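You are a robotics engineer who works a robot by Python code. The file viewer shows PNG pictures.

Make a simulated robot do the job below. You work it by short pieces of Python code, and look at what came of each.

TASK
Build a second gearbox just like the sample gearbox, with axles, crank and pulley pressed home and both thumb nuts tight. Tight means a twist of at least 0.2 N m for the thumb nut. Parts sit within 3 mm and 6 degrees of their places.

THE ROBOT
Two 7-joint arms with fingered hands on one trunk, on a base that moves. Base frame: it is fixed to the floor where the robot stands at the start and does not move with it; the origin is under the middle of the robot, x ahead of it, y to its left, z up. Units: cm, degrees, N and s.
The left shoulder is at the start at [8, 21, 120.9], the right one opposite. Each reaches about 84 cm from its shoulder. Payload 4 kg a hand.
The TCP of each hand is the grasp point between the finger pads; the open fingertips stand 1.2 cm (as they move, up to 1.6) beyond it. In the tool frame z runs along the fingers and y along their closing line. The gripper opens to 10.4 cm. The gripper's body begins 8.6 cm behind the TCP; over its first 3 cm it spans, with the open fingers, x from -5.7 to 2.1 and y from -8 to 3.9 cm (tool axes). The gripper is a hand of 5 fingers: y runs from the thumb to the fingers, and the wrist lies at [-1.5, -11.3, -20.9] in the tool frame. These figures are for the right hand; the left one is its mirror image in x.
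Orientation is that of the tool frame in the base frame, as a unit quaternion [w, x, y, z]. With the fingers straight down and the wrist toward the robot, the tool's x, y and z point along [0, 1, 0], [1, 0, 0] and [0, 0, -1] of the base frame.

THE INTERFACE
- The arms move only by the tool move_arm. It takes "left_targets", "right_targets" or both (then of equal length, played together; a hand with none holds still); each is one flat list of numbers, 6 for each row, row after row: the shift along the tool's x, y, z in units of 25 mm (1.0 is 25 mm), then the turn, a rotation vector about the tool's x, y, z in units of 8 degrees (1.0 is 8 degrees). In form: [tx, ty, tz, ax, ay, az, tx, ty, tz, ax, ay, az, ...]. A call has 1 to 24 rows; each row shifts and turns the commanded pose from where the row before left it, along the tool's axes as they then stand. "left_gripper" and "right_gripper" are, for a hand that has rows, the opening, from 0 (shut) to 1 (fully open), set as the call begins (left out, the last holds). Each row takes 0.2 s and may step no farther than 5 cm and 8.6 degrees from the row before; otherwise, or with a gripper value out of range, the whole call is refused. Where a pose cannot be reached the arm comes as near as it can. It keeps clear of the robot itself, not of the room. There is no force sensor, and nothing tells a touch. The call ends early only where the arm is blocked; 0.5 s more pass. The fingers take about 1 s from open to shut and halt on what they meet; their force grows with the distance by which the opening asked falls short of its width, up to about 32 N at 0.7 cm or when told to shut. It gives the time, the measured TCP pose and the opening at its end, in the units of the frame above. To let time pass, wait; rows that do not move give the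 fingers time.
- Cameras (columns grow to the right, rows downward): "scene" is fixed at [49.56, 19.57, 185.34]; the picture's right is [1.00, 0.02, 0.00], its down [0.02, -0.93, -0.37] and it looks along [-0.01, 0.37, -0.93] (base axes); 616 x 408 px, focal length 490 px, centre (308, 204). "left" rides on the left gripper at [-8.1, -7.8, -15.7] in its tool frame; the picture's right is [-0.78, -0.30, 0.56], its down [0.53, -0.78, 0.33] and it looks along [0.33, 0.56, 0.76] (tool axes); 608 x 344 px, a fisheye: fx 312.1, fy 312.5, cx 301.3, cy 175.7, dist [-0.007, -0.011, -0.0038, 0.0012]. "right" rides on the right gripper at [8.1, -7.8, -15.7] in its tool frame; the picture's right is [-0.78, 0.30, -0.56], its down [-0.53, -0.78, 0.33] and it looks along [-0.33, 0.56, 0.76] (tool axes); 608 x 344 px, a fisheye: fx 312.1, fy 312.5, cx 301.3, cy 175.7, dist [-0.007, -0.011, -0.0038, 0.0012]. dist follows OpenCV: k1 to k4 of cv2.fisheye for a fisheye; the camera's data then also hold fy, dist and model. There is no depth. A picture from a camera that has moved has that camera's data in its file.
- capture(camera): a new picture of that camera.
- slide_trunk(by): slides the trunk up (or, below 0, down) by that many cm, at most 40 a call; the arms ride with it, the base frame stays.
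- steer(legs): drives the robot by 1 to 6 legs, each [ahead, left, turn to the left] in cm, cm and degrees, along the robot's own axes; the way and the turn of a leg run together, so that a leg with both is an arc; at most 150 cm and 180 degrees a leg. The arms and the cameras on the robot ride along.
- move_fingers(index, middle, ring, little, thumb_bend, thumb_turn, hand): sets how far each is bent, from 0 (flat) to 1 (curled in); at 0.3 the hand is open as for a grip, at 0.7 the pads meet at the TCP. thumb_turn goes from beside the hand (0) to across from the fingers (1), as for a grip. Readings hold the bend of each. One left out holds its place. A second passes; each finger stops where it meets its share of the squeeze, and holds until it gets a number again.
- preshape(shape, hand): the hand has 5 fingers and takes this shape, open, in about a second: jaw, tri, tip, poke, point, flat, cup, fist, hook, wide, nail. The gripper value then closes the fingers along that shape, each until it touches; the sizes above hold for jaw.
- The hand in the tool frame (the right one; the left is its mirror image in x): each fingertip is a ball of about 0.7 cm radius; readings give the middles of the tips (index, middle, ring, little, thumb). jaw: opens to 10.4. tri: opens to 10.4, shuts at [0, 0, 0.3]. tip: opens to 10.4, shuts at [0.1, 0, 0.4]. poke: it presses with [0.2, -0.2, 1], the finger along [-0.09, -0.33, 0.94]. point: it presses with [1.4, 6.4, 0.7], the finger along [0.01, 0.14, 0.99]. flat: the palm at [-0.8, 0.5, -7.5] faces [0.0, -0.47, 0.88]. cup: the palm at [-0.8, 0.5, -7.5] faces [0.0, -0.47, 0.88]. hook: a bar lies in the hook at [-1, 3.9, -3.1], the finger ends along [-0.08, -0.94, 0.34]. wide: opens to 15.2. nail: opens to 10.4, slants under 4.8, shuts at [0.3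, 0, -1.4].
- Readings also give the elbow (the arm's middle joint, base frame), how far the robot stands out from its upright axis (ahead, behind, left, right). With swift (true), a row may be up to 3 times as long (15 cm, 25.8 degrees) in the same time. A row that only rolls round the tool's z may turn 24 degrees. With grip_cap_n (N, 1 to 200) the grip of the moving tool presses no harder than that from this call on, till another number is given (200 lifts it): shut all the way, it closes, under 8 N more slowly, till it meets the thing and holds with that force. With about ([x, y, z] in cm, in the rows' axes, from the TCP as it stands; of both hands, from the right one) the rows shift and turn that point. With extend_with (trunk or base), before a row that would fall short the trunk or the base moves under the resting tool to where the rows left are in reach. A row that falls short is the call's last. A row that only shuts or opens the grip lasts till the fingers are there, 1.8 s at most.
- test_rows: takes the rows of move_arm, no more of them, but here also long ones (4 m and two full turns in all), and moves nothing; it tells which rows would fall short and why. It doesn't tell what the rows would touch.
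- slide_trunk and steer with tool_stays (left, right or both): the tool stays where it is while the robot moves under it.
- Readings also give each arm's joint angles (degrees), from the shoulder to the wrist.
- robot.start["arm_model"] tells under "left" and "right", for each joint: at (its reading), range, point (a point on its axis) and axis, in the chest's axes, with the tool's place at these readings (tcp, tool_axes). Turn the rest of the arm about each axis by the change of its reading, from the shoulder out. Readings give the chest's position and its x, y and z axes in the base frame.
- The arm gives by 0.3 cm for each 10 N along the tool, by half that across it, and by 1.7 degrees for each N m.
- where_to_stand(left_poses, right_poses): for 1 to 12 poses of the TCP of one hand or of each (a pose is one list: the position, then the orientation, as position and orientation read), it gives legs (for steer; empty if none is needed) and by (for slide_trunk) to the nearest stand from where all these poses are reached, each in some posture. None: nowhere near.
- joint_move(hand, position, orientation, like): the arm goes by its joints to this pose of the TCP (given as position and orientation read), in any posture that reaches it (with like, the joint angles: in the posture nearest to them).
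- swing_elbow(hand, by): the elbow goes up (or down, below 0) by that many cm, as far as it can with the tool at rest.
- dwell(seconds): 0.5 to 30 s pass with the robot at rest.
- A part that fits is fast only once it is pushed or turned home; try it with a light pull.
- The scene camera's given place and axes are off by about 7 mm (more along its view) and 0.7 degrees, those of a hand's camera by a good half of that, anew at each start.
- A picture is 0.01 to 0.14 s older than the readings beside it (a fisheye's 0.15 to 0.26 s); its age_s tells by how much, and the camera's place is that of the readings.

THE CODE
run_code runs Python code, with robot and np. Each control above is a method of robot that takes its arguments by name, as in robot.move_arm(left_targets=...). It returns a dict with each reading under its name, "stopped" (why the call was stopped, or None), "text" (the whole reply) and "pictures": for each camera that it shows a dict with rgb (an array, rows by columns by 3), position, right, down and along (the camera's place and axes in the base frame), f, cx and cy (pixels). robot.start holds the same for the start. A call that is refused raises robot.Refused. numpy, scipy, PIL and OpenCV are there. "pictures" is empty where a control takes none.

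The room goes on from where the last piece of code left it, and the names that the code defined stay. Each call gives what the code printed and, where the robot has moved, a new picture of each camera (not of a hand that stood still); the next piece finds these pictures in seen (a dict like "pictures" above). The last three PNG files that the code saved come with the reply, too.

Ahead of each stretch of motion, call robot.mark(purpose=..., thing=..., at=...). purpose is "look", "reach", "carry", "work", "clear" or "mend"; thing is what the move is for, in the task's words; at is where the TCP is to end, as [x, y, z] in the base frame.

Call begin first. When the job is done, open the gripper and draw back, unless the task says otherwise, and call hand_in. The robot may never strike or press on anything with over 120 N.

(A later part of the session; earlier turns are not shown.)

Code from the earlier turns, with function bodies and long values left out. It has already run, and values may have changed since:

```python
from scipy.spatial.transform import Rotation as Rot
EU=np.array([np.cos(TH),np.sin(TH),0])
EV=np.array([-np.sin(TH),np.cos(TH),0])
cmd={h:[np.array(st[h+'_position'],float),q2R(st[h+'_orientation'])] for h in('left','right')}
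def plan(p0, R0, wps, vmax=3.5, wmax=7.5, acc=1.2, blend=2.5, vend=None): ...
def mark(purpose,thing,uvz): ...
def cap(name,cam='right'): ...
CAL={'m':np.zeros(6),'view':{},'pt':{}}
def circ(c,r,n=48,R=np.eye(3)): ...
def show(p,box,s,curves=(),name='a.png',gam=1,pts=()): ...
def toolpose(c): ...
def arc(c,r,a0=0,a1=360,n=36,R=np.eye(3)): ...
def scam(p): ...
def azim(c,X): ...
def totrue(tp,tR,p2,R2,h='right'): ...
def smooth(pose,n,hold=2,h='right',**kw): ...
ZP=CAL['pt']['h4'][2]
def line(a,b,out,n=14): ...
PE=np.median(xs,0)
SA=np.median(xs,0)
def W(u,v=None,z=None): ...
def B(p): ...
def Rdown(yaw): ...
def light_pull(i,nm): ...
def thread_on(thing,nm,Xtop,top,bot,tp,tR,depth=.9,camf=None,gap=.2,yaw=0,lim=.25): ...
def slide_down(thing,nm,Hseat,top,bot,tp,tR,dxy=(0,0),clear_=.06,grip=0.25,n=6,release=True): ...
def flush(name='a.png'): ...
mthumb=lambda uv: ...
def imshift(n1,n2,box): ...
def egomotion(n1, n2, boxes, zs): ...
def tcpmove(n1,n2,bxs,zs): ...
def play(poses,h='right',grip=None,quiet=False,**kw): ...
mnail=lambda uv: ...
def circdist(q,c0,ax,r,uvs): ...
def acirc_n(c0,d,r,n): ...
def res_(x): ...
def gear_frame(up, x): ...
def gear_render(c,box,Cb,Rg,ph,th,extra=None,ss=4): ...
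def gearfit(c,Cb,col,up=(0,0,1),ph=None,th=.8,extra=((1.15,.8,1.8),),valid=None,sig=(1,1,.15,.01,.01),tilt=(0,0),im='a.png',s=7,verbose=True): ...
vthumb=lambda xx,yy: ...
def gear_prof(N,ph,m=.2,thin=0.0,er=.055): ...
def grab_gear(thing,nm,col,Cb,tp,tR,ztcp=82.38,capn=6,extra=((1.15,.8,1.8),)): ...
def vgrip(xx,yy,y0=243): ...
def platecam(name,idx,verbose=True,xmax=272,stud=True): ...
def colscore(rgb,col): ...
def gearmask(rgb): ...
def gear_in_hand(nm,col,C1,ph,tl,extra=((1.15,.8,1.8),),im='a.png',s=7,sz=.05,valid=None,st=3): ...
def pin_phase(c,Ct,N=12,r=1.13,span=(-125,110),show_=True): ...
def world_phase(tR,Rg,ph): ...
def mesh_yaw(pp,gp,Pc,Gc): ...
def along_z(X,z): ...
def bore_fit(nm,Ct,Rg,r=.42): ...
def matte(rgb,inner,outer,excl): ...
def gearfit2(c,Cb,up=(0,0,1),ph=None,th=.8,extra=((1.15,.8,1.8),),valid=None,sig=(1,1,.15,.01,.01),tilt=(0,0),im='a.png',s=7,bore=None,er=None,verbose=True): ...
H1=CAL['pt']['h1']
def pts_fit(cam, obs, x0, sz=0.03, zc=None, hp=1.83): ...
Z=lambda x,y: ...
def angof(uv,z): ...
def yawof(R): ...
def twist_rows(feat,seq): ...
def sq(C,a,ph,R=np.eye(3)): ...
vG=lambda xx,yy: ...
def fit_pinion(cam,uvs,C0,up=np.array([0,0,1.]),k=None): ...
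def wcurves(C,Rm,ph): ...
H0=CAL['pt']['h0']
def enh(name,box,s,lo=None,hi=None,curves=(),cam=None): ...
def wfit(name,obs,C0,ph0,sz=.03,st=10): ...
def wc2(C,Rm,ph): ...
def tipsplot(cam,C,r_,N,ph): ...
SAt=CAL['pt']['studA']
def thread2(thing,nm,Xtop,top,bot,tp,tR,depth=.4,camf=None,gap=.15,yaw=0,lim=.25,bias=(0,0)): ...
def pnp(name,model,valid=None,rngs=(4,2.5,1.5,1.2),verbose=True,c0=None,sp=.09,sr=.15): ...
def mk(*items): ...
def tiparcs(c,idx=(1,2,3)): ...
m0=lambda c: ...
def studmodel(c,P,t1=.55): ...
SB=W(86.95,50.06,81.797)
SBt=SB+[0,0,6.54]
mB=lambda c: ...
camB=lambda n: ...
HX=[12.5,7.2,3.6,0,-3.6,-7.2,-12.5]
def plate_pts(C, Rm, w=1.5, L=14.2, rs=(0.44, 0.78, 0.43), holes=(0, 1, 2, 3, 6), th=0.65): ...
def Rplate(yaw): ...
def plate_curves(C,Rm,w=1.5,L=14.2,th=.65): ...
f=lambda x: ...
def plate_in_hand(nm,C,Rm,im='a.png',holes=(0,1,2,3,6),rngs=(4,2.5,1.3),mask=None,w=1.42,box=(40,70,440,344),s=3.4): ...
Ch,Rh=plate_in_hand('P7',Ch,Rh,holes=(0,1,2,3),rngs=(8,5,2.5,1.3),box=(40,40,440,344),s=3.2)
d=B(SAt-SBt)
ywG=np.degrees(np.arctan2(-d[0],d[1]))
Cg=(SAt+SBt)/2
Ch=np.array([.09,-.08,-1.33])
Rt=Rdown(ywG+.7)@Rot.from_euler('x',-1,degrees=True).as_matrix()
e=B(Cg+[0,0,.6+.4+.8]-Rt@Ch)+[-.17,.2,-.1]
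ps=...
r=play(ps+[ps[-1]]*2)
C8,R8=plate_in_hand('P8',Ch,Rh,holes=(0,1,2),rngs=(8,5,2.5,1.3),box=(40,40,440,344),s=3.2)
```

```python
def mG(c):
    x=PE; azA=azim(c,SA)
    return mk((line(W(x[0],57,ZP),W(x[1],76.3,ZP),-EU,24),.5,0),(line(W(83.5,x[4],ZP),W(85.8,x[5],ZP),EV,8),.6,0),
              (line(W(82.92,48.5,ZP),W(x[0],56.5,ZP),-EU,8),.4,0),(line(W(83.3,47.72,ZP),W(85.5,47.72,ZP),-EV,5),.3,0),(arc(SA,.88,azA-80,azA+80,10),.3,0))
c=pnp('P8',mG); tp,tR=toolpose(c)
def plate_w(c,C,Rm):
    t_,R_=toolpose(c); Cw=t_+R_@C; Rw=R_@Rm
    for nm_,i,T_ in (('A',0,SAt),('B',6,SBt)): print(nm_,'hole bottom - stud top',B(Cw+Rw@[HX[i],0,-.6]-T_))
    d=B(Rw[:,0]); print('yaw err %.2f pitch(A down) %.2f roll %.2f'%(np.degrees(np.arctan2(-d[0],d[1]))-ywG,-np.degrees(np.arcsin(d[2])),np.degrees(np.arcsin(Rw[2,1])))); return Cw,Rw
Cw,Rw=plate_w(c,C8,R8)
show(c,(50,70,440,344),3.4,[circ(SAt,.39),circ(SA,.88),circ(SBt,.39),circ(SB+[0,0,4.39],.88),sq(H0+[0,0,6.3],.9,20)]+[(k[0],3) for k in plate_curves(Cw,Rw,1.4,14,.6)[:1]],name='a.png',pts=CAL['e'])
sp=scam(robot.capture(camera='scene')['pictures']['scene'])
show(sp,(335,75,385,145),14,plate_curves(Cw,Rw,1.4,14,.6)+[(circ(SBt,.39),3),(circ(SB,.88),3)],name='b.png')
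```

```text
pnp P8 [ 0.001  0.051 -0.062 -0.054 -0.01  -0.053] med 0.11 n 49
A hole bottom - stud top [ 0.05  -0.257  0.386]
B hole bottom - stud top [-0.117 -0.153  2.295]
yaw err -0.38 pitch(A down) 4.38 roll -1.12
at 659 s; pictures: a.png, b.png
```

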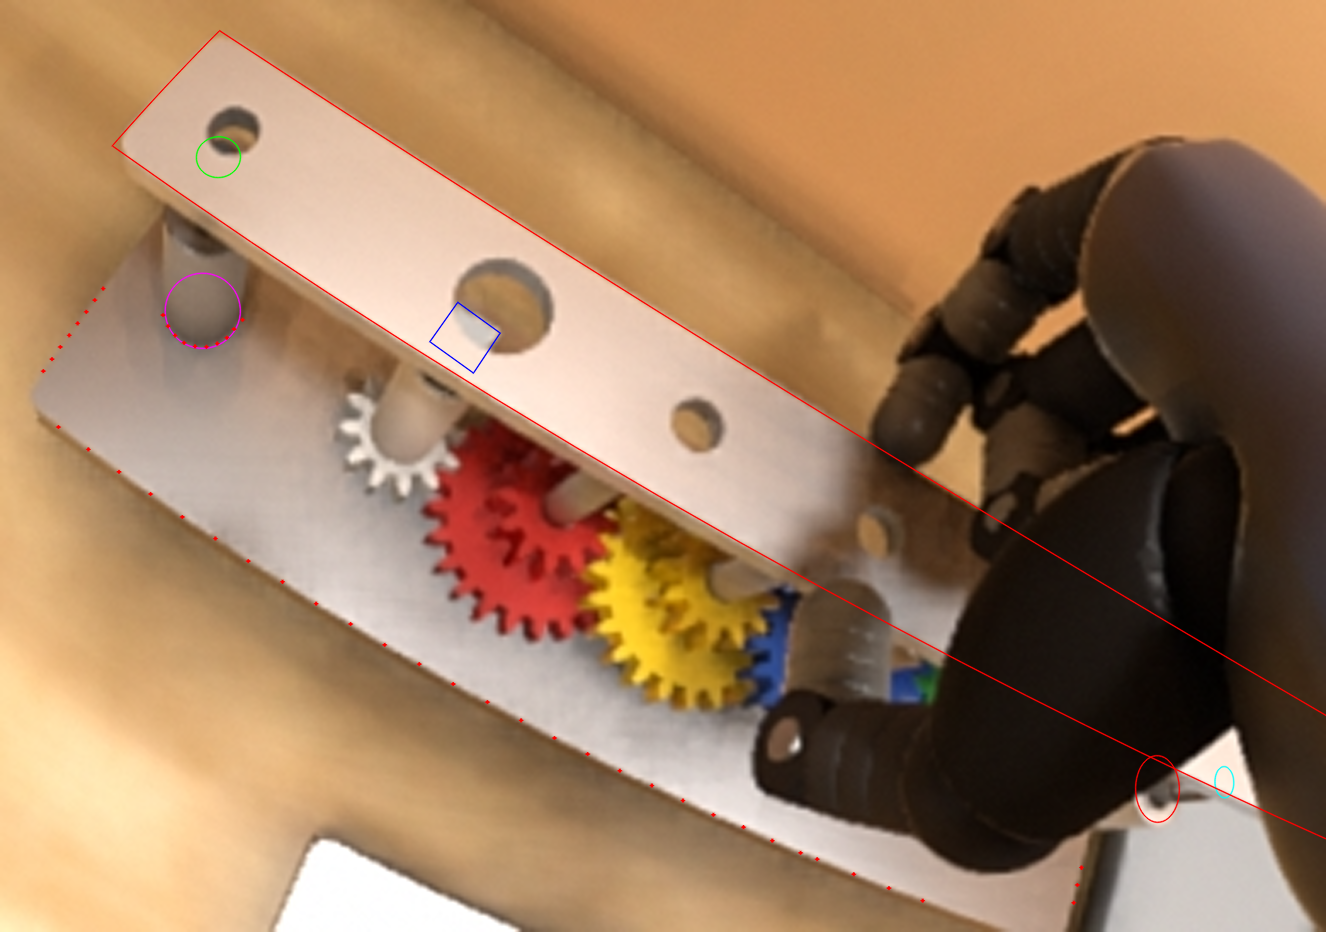

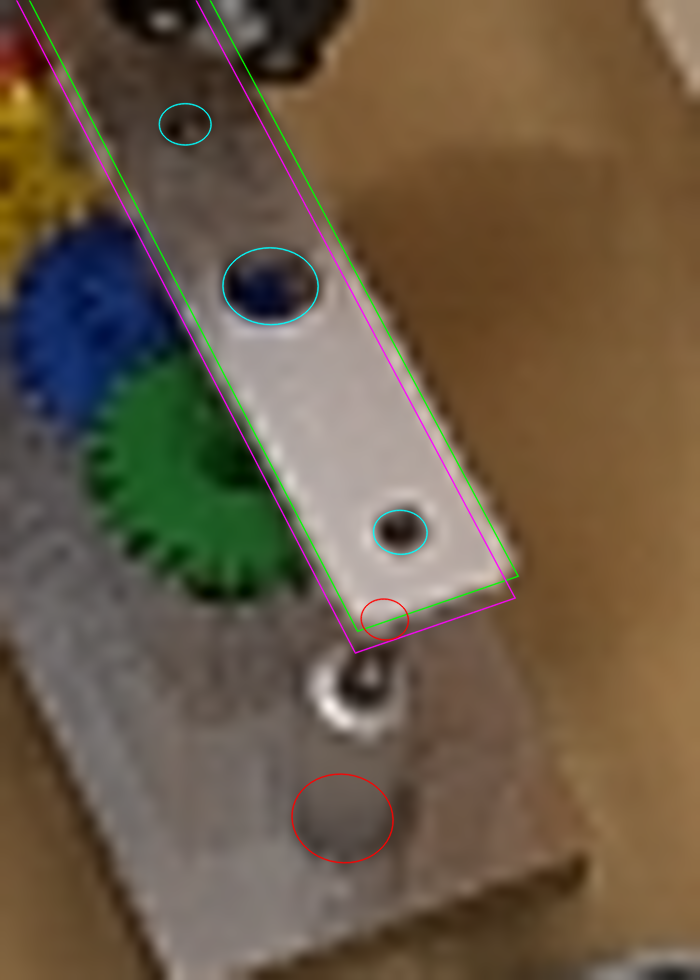

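```python
def plate_target(c,C,Rm,Apos,pitch,yawerr=0,roll_fix=1.0):
    t_,R_=toolpose(c); Rw=R_@Rm
    R0=Rplate(ywG+yawerr); roll=np.degrees(np.arcsin(Rw[2,1]))*(1-roll_fix)
    Rw2=R0@Rot.from_euler('y',pitch,degrees=True).as_matrix()@Rot.from_euler('x',roll,degrees=True).as_matrix()
    R2=Rw2@Rm.T; a=C+Rm@[HX[0],0,-.6]; return totrue(t_,R_,Apos-R2@a,R2)
pz=plate_target(c,C8,R8,SAt+[0,0,.2],1.6,roll_fix=.7); mark('carry','top plate',B(pz[0])); r=smooth(pz,6,hold=2); print(r['right_fingertips'])
cap('P9'); C9,R9=plate_in_hand('P9',C8,R8,holes=(0,1,2),rngs=(8,5,2.5,1.3),im=None); c=pnp('P9',mG); Cw,Rw=plate_w(c,C9,R9)
def showP(c,Cw,Rw):
    show(c,(60,60,300,260),5.5,[circ(SAt,.39),circ(SA,.88),sq(H0+[0,0,6.3],.9,20),circ(H1+[0,0,5.08],.39)]+[(k[0],3) for k in plate_curves(Cw,Rw,1.4,14,.6)[:1]],name='a.png',pts=CAL['e'])
    sp=scam(robot.capture(camera='scene')['pictures']['scene'])
    show(sp,(335,85,385,145),14,plate_curves(Cw,Rw,1.4,14,.6)+[(circ(SBt,.39),3),(circ(SB,.88),3)],name='b.png')
showP(c,Cw,Rw)
```

```text
t=660.8 right uvz [86.919 62.652 88.1  ] err [ 0.087 -0.296  0.188] rot err [-0.029  0.018 -0.259] gap 2.24 stopped None
[[0.26, 1.95, -1.26], [-0.88, -0.31, -5.94], [-2.49, -0.53, -6.57], [-3.72, -0.5, -6.99], [0.22, -1.93, -1.5]]
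plate in hand [ 0.097 -0.069 -1.326] delta [ 0.004  0.013 -0.005  0.583 -0.451  0.1  ] res 0.15 n 106
pnp P9 [ 0.044  0.045  0.017 -0.035  0.048 -0.041] med 0.07 n 49
A hole bottom - stud top [-0.028  0.048  0.013]
B hole bottom - stud top [-0.042  0.096  0.941]
yaw err -0.03 pitch(A down) 2.13 roll 0.31
at 661 s; pictures: scene, right, a.png, b.png
```

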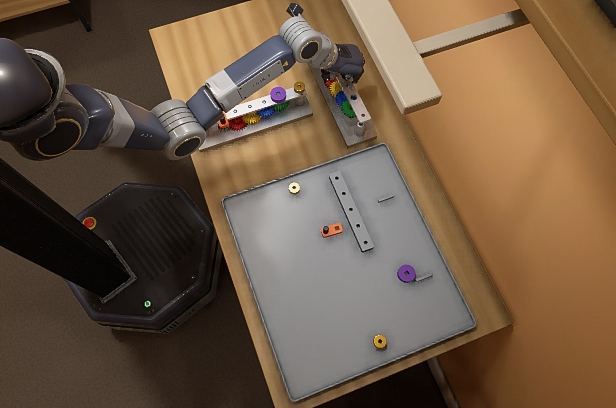

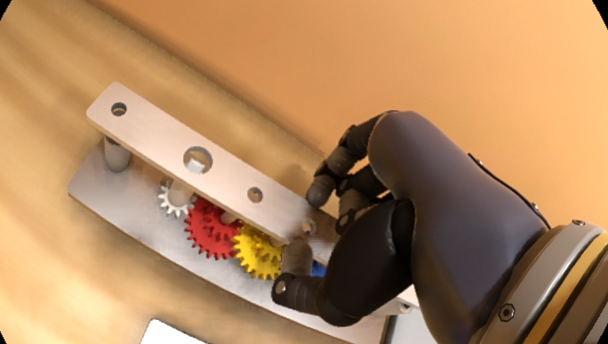

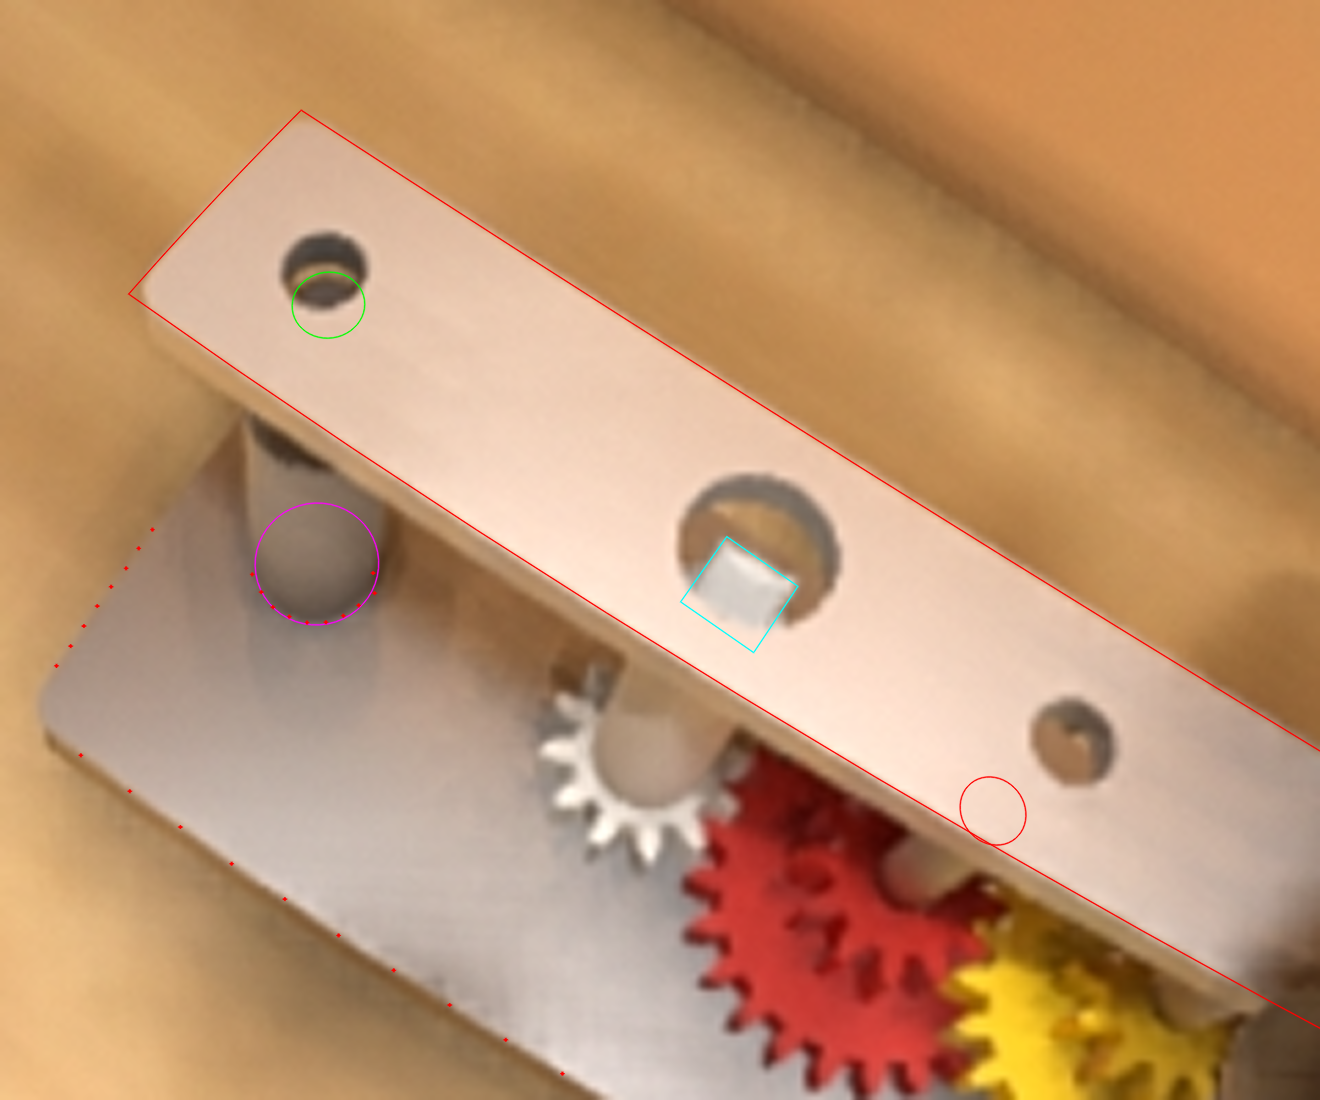

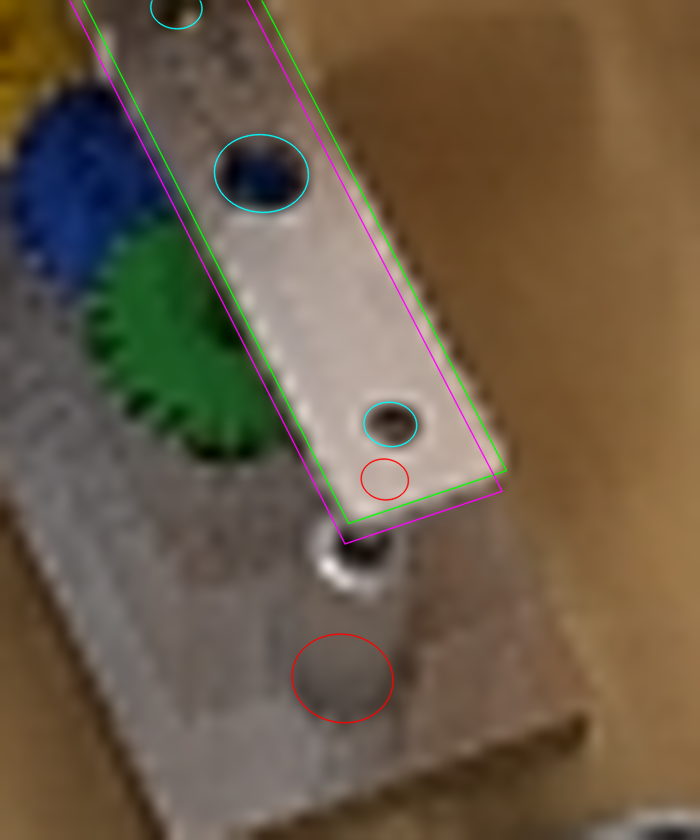

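```python
p0,R0=cmd['right']; dd=W(.02,-.04,0); dz=.6
mark('carry','top plate',B(p0+dd-[0,0,dz]))
r=play([(p0+dd*a-[0,0,dz*b],R0) for a,b in ((.7,0.05),(1,.25),(1,.55),(1,.85),(1,1),(1,1),(1,1))]); print(r['right_fingertips'])
cap('P10'); C9,R9=plate_in_hand('P10',C9,R9,holes=(1,2),rngs=(5,2.5,1.3),im=None); c=pnp('P10',mG); Cw,Rw=plate_w(c,C9,R9); showP(c,Cw,Rw)
```

```text
t=662.2 right uvz [87.045 62.59  87.44 ] err [ 0.193 -0.318  0.128] rot err [ 0.195 -0.105 -0.261] gap 2.24 stopped None
[[0.26, 1.95, -1.26], [-0.88, -0.31, -5.94], [-2.49, -0.53, -6.57], [-3.72, -0.5, -6.99], [0.22, -1.93, -1.5]]
plate in hand [ 0.077 -0.065 -1.369] delta [-0.02   0.004 -0.043  1.464 -0.315 -0.016] res 0.09 n 86
pnp P10 [ 0.023  0.026 -0.077 -0.046  0.015 -0.024] med 0.16 n 49
A hole bottom - stud top [-0.047  0.041 -0.484]
B hole bottom - stud top [0.002 0.093 0.529]
yaw err 0.11 pitch(A down) 2.33 roll 1.75
at 662 s; pictures: scene, right, a.png, b.png
```

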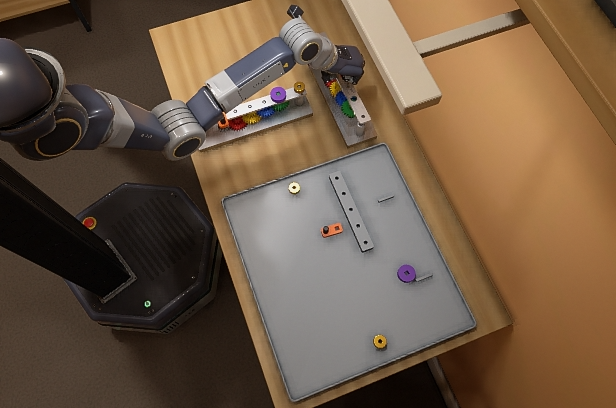

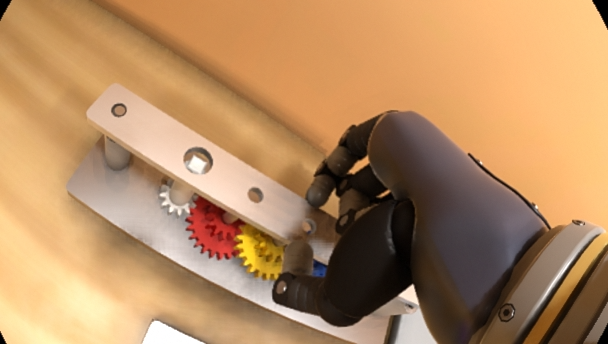

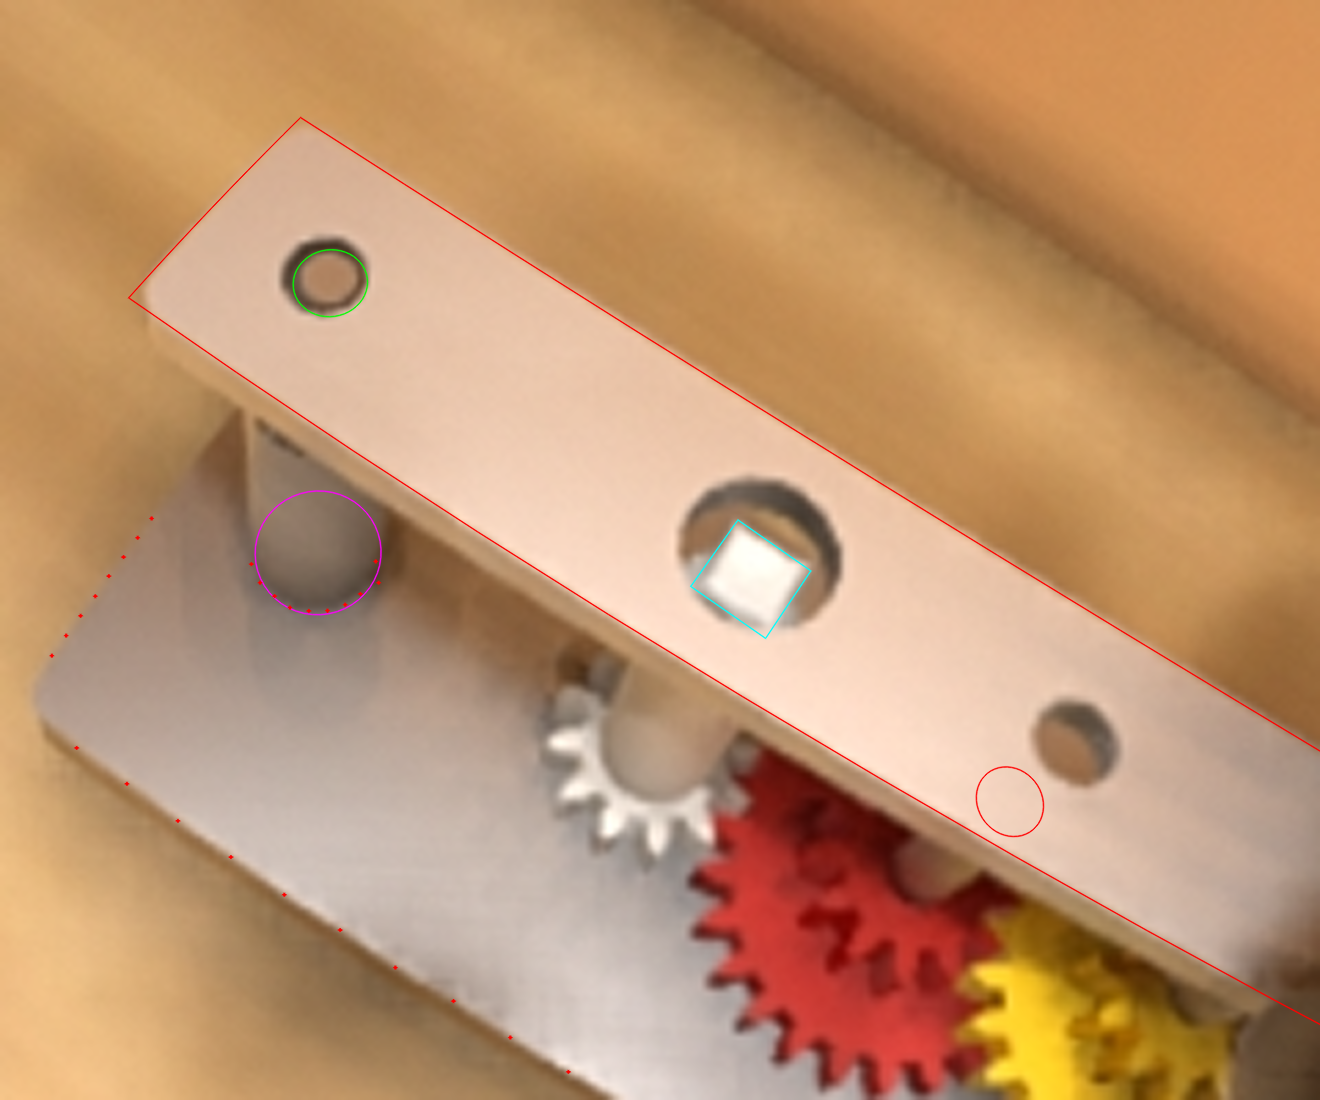

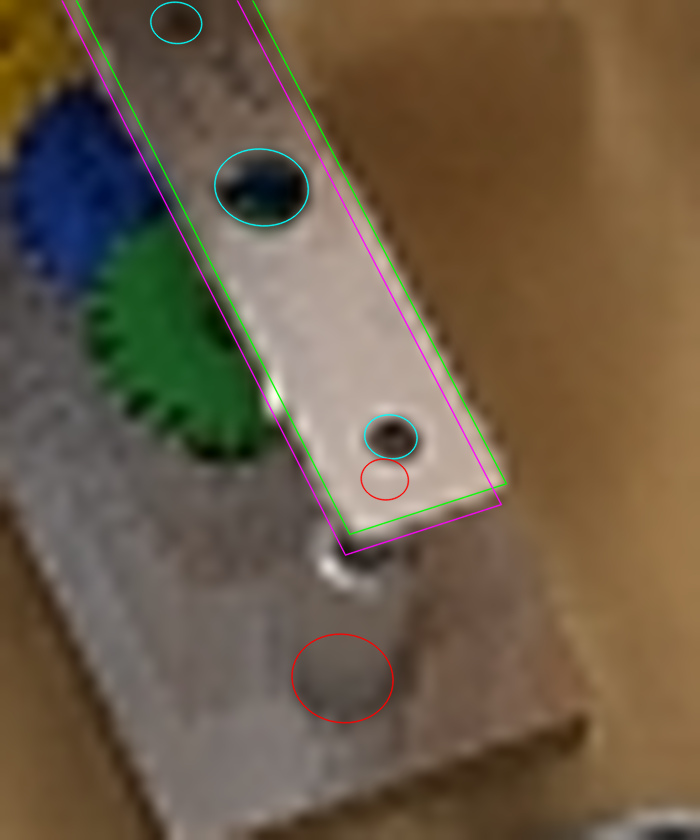

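```python
def about(P,axis,deg,d,n=5,hold=2):
    p0,R0=cmd['right']; tp_,tR_=toolpose(c); Pc=p0+(P-tp_); ts=(1-np.cos(np.linspace(0,np.pi,n+1)[1:]))/2; out=[]
    for t_ in ts:
        Q=Rot.from_rotvec(np.radians(deg*t_)*axis).as_matrix(); out.append((Pc+Q@(p0-Pc)+d*t_,Q@R0))
    return out+[out[-1]]*hold
ps=about(SAt,EU,2.0,W(0,-.03,-.15),n=6); print(B(ps[-1][0]-cmd['right'][0]))
assert ps[-1][0][2]<cmd['right'][0][2]-.4
mark('carry','top plate',B(ps[-1][0])); r=play(ps); print(r['right_fingertips'])
cap('P11'); C9,R9=plate_in_hand('P11',C9,R9,holes=(1,2),rngs=(5,2.5,1.3),im=None); c=pnp('P11',mG); Cw,Rw=plate_w(c,C9,R9); showP(c,Cw,Rw)
```

```text
[-0.     0.004 -0.583]
t=663.9 right uvz [86.834 62.708 86.87 ] err [-0.019 -0.204  0.141] rot err [ 0.168 -0.134 -0.165] gap 2.24 stopped None
[[0.26, 1.95, -1.26], [-0.88, -0.31, -5.94], [-2.49, -0.53, -6.57], [-3.72, -0.5, -6.99], [0.22, -1.93, -1.5]]
plate in hand [ 0.102 -0.054 -1.32 ] delta [ 0.025  0.011  0.049  0.147 -3.696  0.078] res 0.12 n 86
pnp P11 [ 0.062 -0.014  0.005  0.009  0.066 -0.008] med 0.09 n 48
A hole bottom - stud top [-0.053  0.011 -1.564]
B hole bottom - stud top [-0.003  0.104  0.198]
yaw err 0.12 pitch(A down) 4.04 roll 1.60
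at 664 s; pictures: scene, right, a.png, b.png
```

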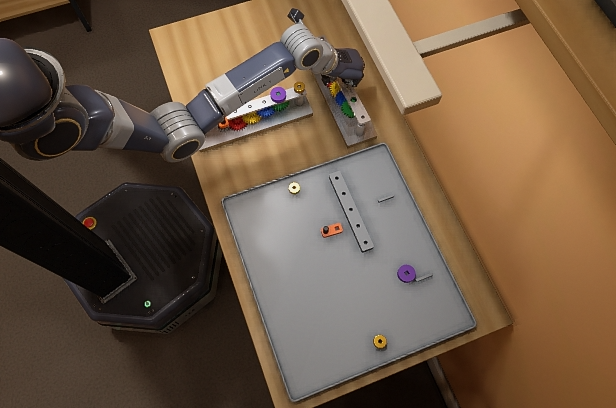

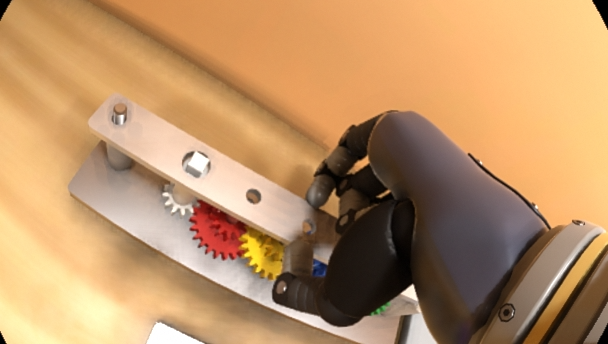

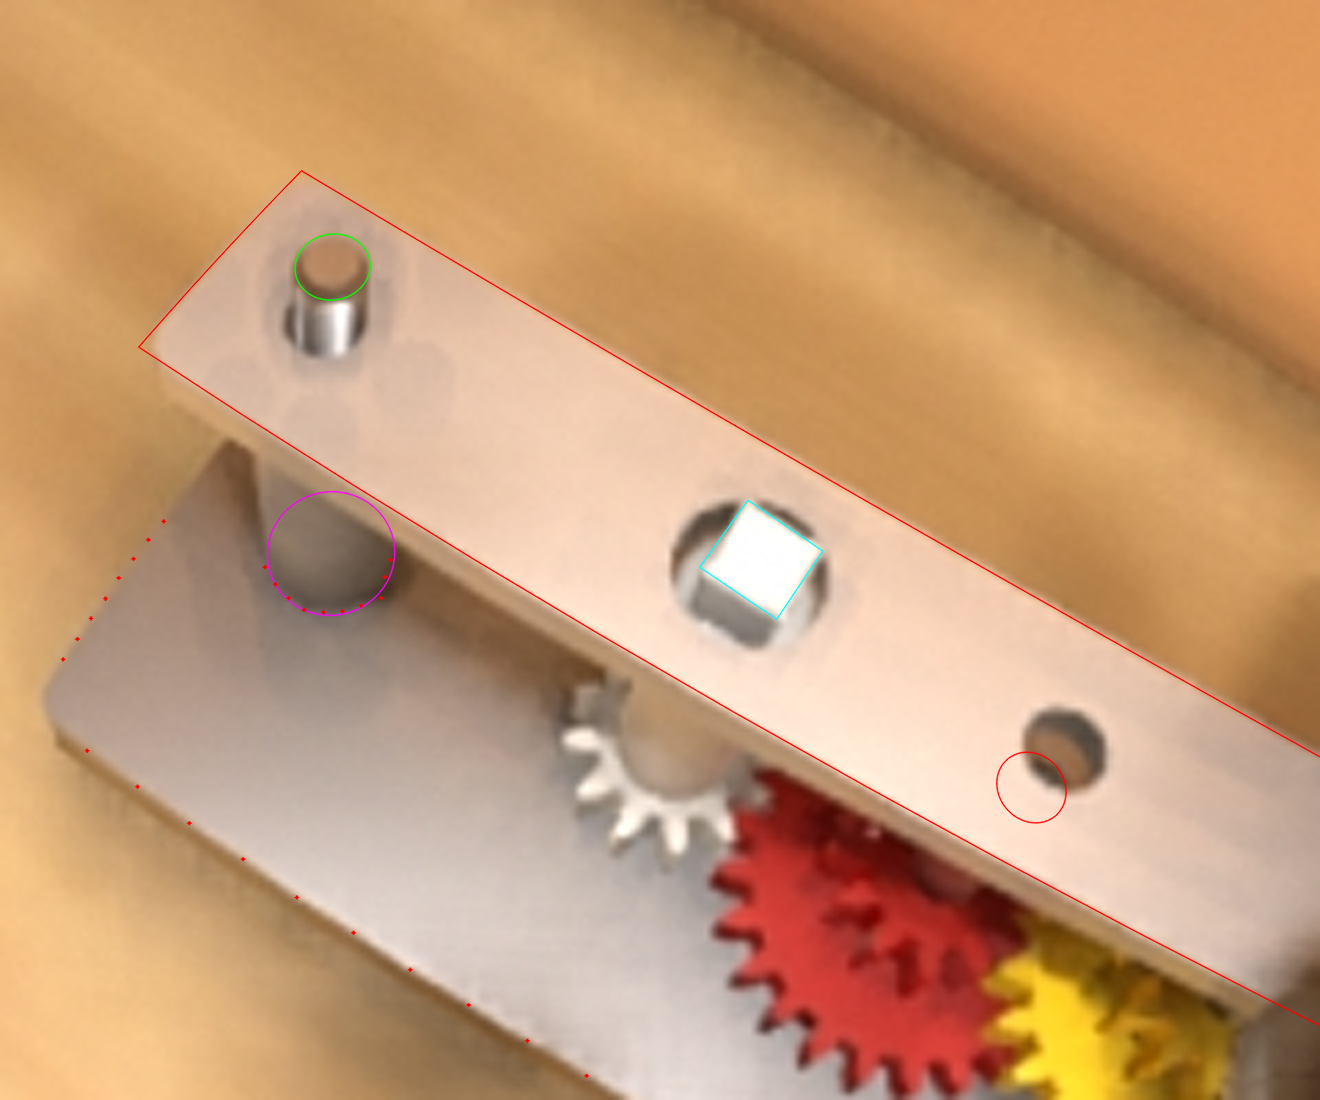

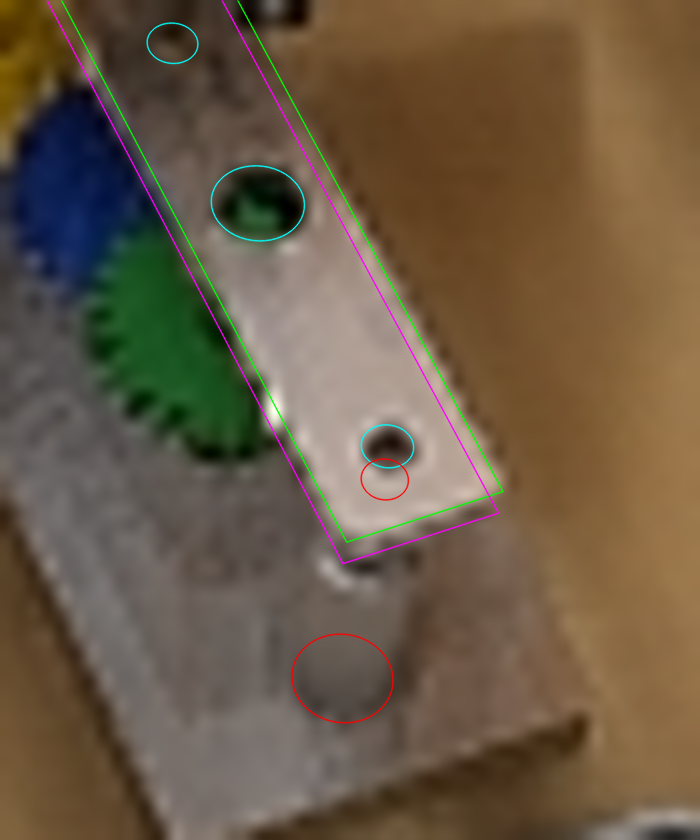

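```python
Cc=Cw+Rw@[0,0,-.3]
ps=about(Cc,EU,3.0,W(.03,-.14,.3),n=7)
mark('carry','top plate',B(ps[-1][0])); r=play(ps); print(r['right_fingertips'])
cap('P12'); C9,R9=plate_in_hand('P12',C9,R9,holes=(1,2),rngs=(7,4,2.5,1.3),im=None); c=pnp('P12',mG); Cw,Rw=plate_w(c,C9,R9); showP(c,Cw,Rw)
```

```text
t=665.8 right uvz [87.049 62.707 87.11 ] err [ 0.167 -0.118  0.078] rot err [-0.037  0.264 -0.104] gap 2.24 stopped None
[[0.26, 1.95, -1.26], [-0.88, -0.31, -5.94], [-2.49, -0.53, -6.57], [-3.72, -0.5, -6.99], [0.22, -1.93, -1.5]]
plate in hand [ 0.111 -0.065 -1.345] delta [ 0.009 -0.011 -0.025  0.097 -0.013  0.228] res 0.10 n 86
pnp P12 [ 0.027  0.013 -0.023 -0.027  0.032 -0.004] med 0.12 n 47
A hole bottom - stud top [ 0.008 -0.001 -0.656]
B hole bottom - stud top [-0.052  0.035 -0.143]
yaw err -0.14 pitch(A down) 1.18 roll 2.16
at 666 s; pictures: scene, right, a.png, b.png
```

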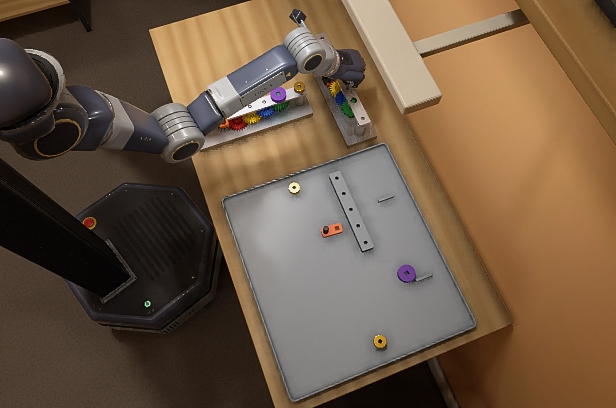

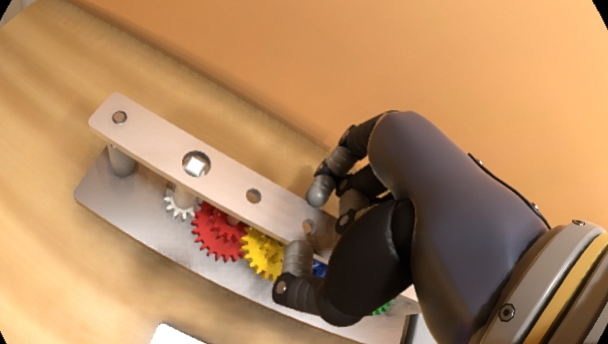

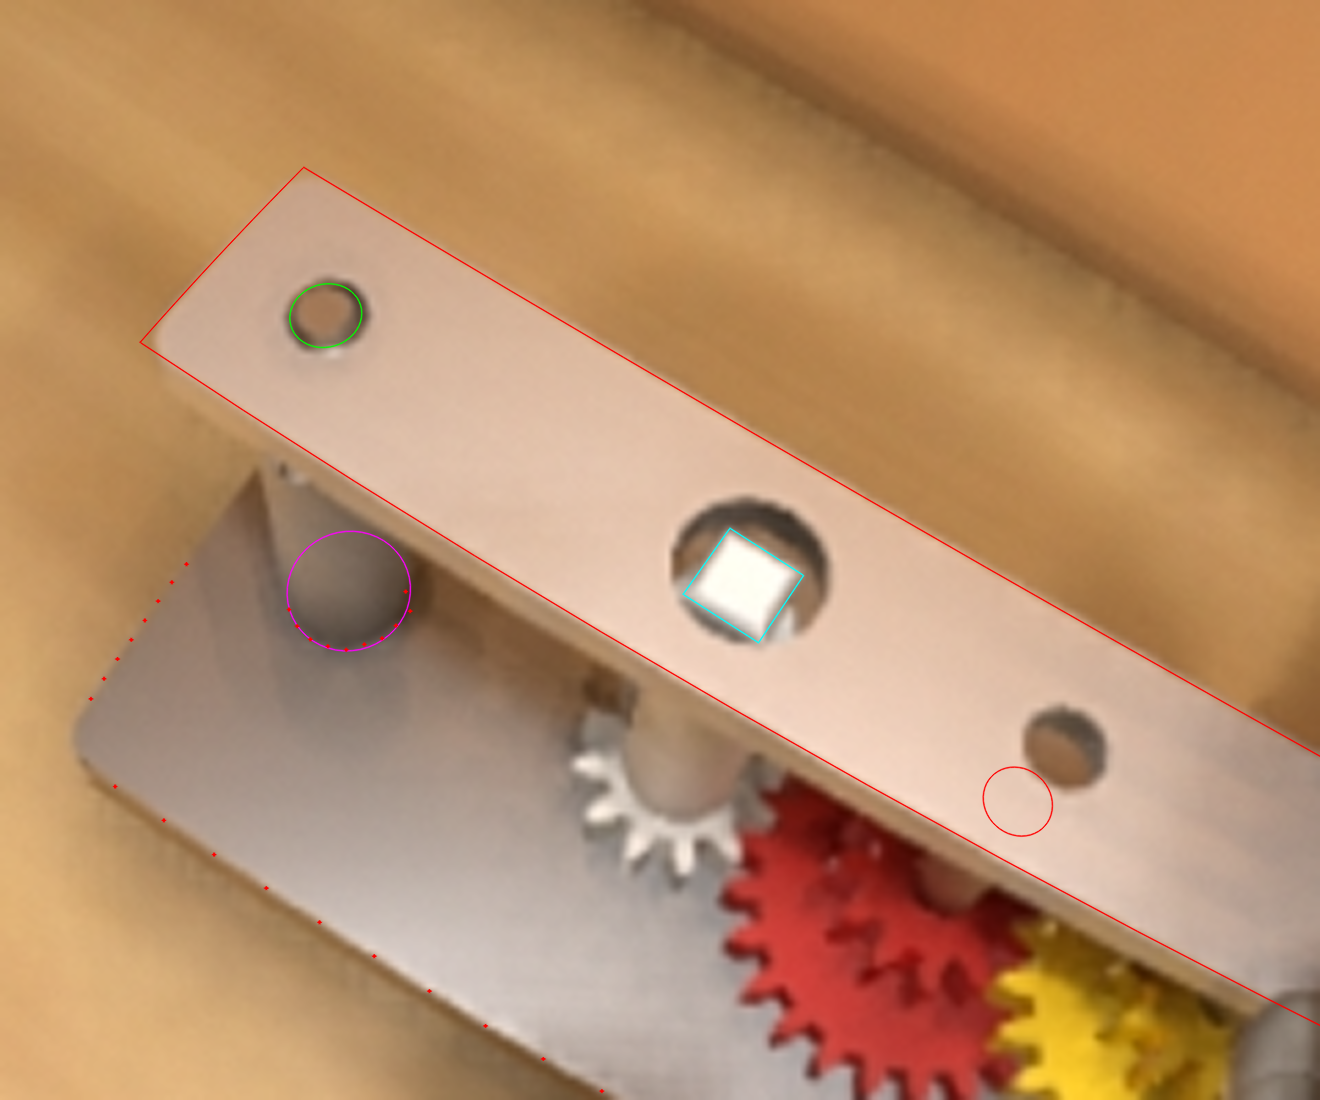

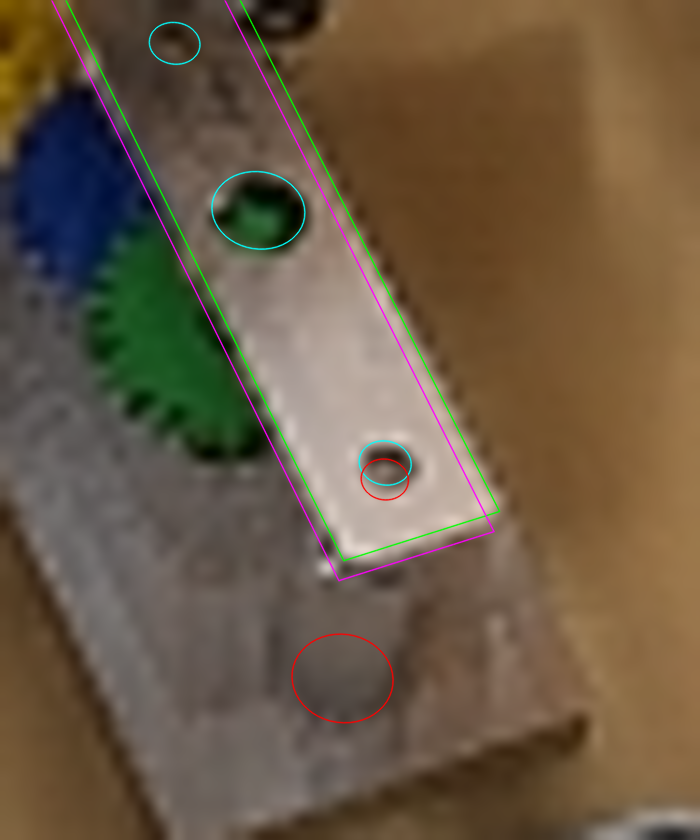

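```python
Cc=Cw+Rw@[0,0,-.3]
ps=about(Cc,EU,.4,W(.0,.03,-1.55),n=8)
mark('carry','top plate',B(ps[-1][0])); r=play(ps); print(r['right_fingertips'])
cap('P13'); C9,R9=plate_in_hand('P13',C9,R9,holes=(1,),rngs=(7,4,2.5,1.3),im=None); c=pnp('P13',mG); Cw,Rw=plate_w(c,C9,R9); showP(c,Cw,Rw)
```

```text
t=667.9 right uvz [86.882 62.721 85.57 ] err [-0.    -0.142  0.087] rot err [ 0.174 -0.017 -0.027] gap 2.23 stopped None
[[0.26, 1.95, -1.26], [-0.88, -0.31, -5.94], [-2.49, -0.53, -6.57], [-3.72, -0.5, -6.99], [0.22, -1.93, -1.5]]
plate in hand [ 0.166 -0.001 -1.089] delta [ 0.055  0.064  0.256 -2.204  0.602 -0.166] res 0.08 n 63
pnp P13 [ 0.037  0.016 -0.035 -0.072  0.066  0.05 ] med 0.10 n 48
A hole bottom - stud top [ 0.088  0.087 -2.193]
B hole bottom - stud top [-0.033  0.117 -2.208]
yaw err -0.28 pitch(A down) -0.03 roll -0.28
at 668 s; pictures: scene, right, a.png, b.png
```

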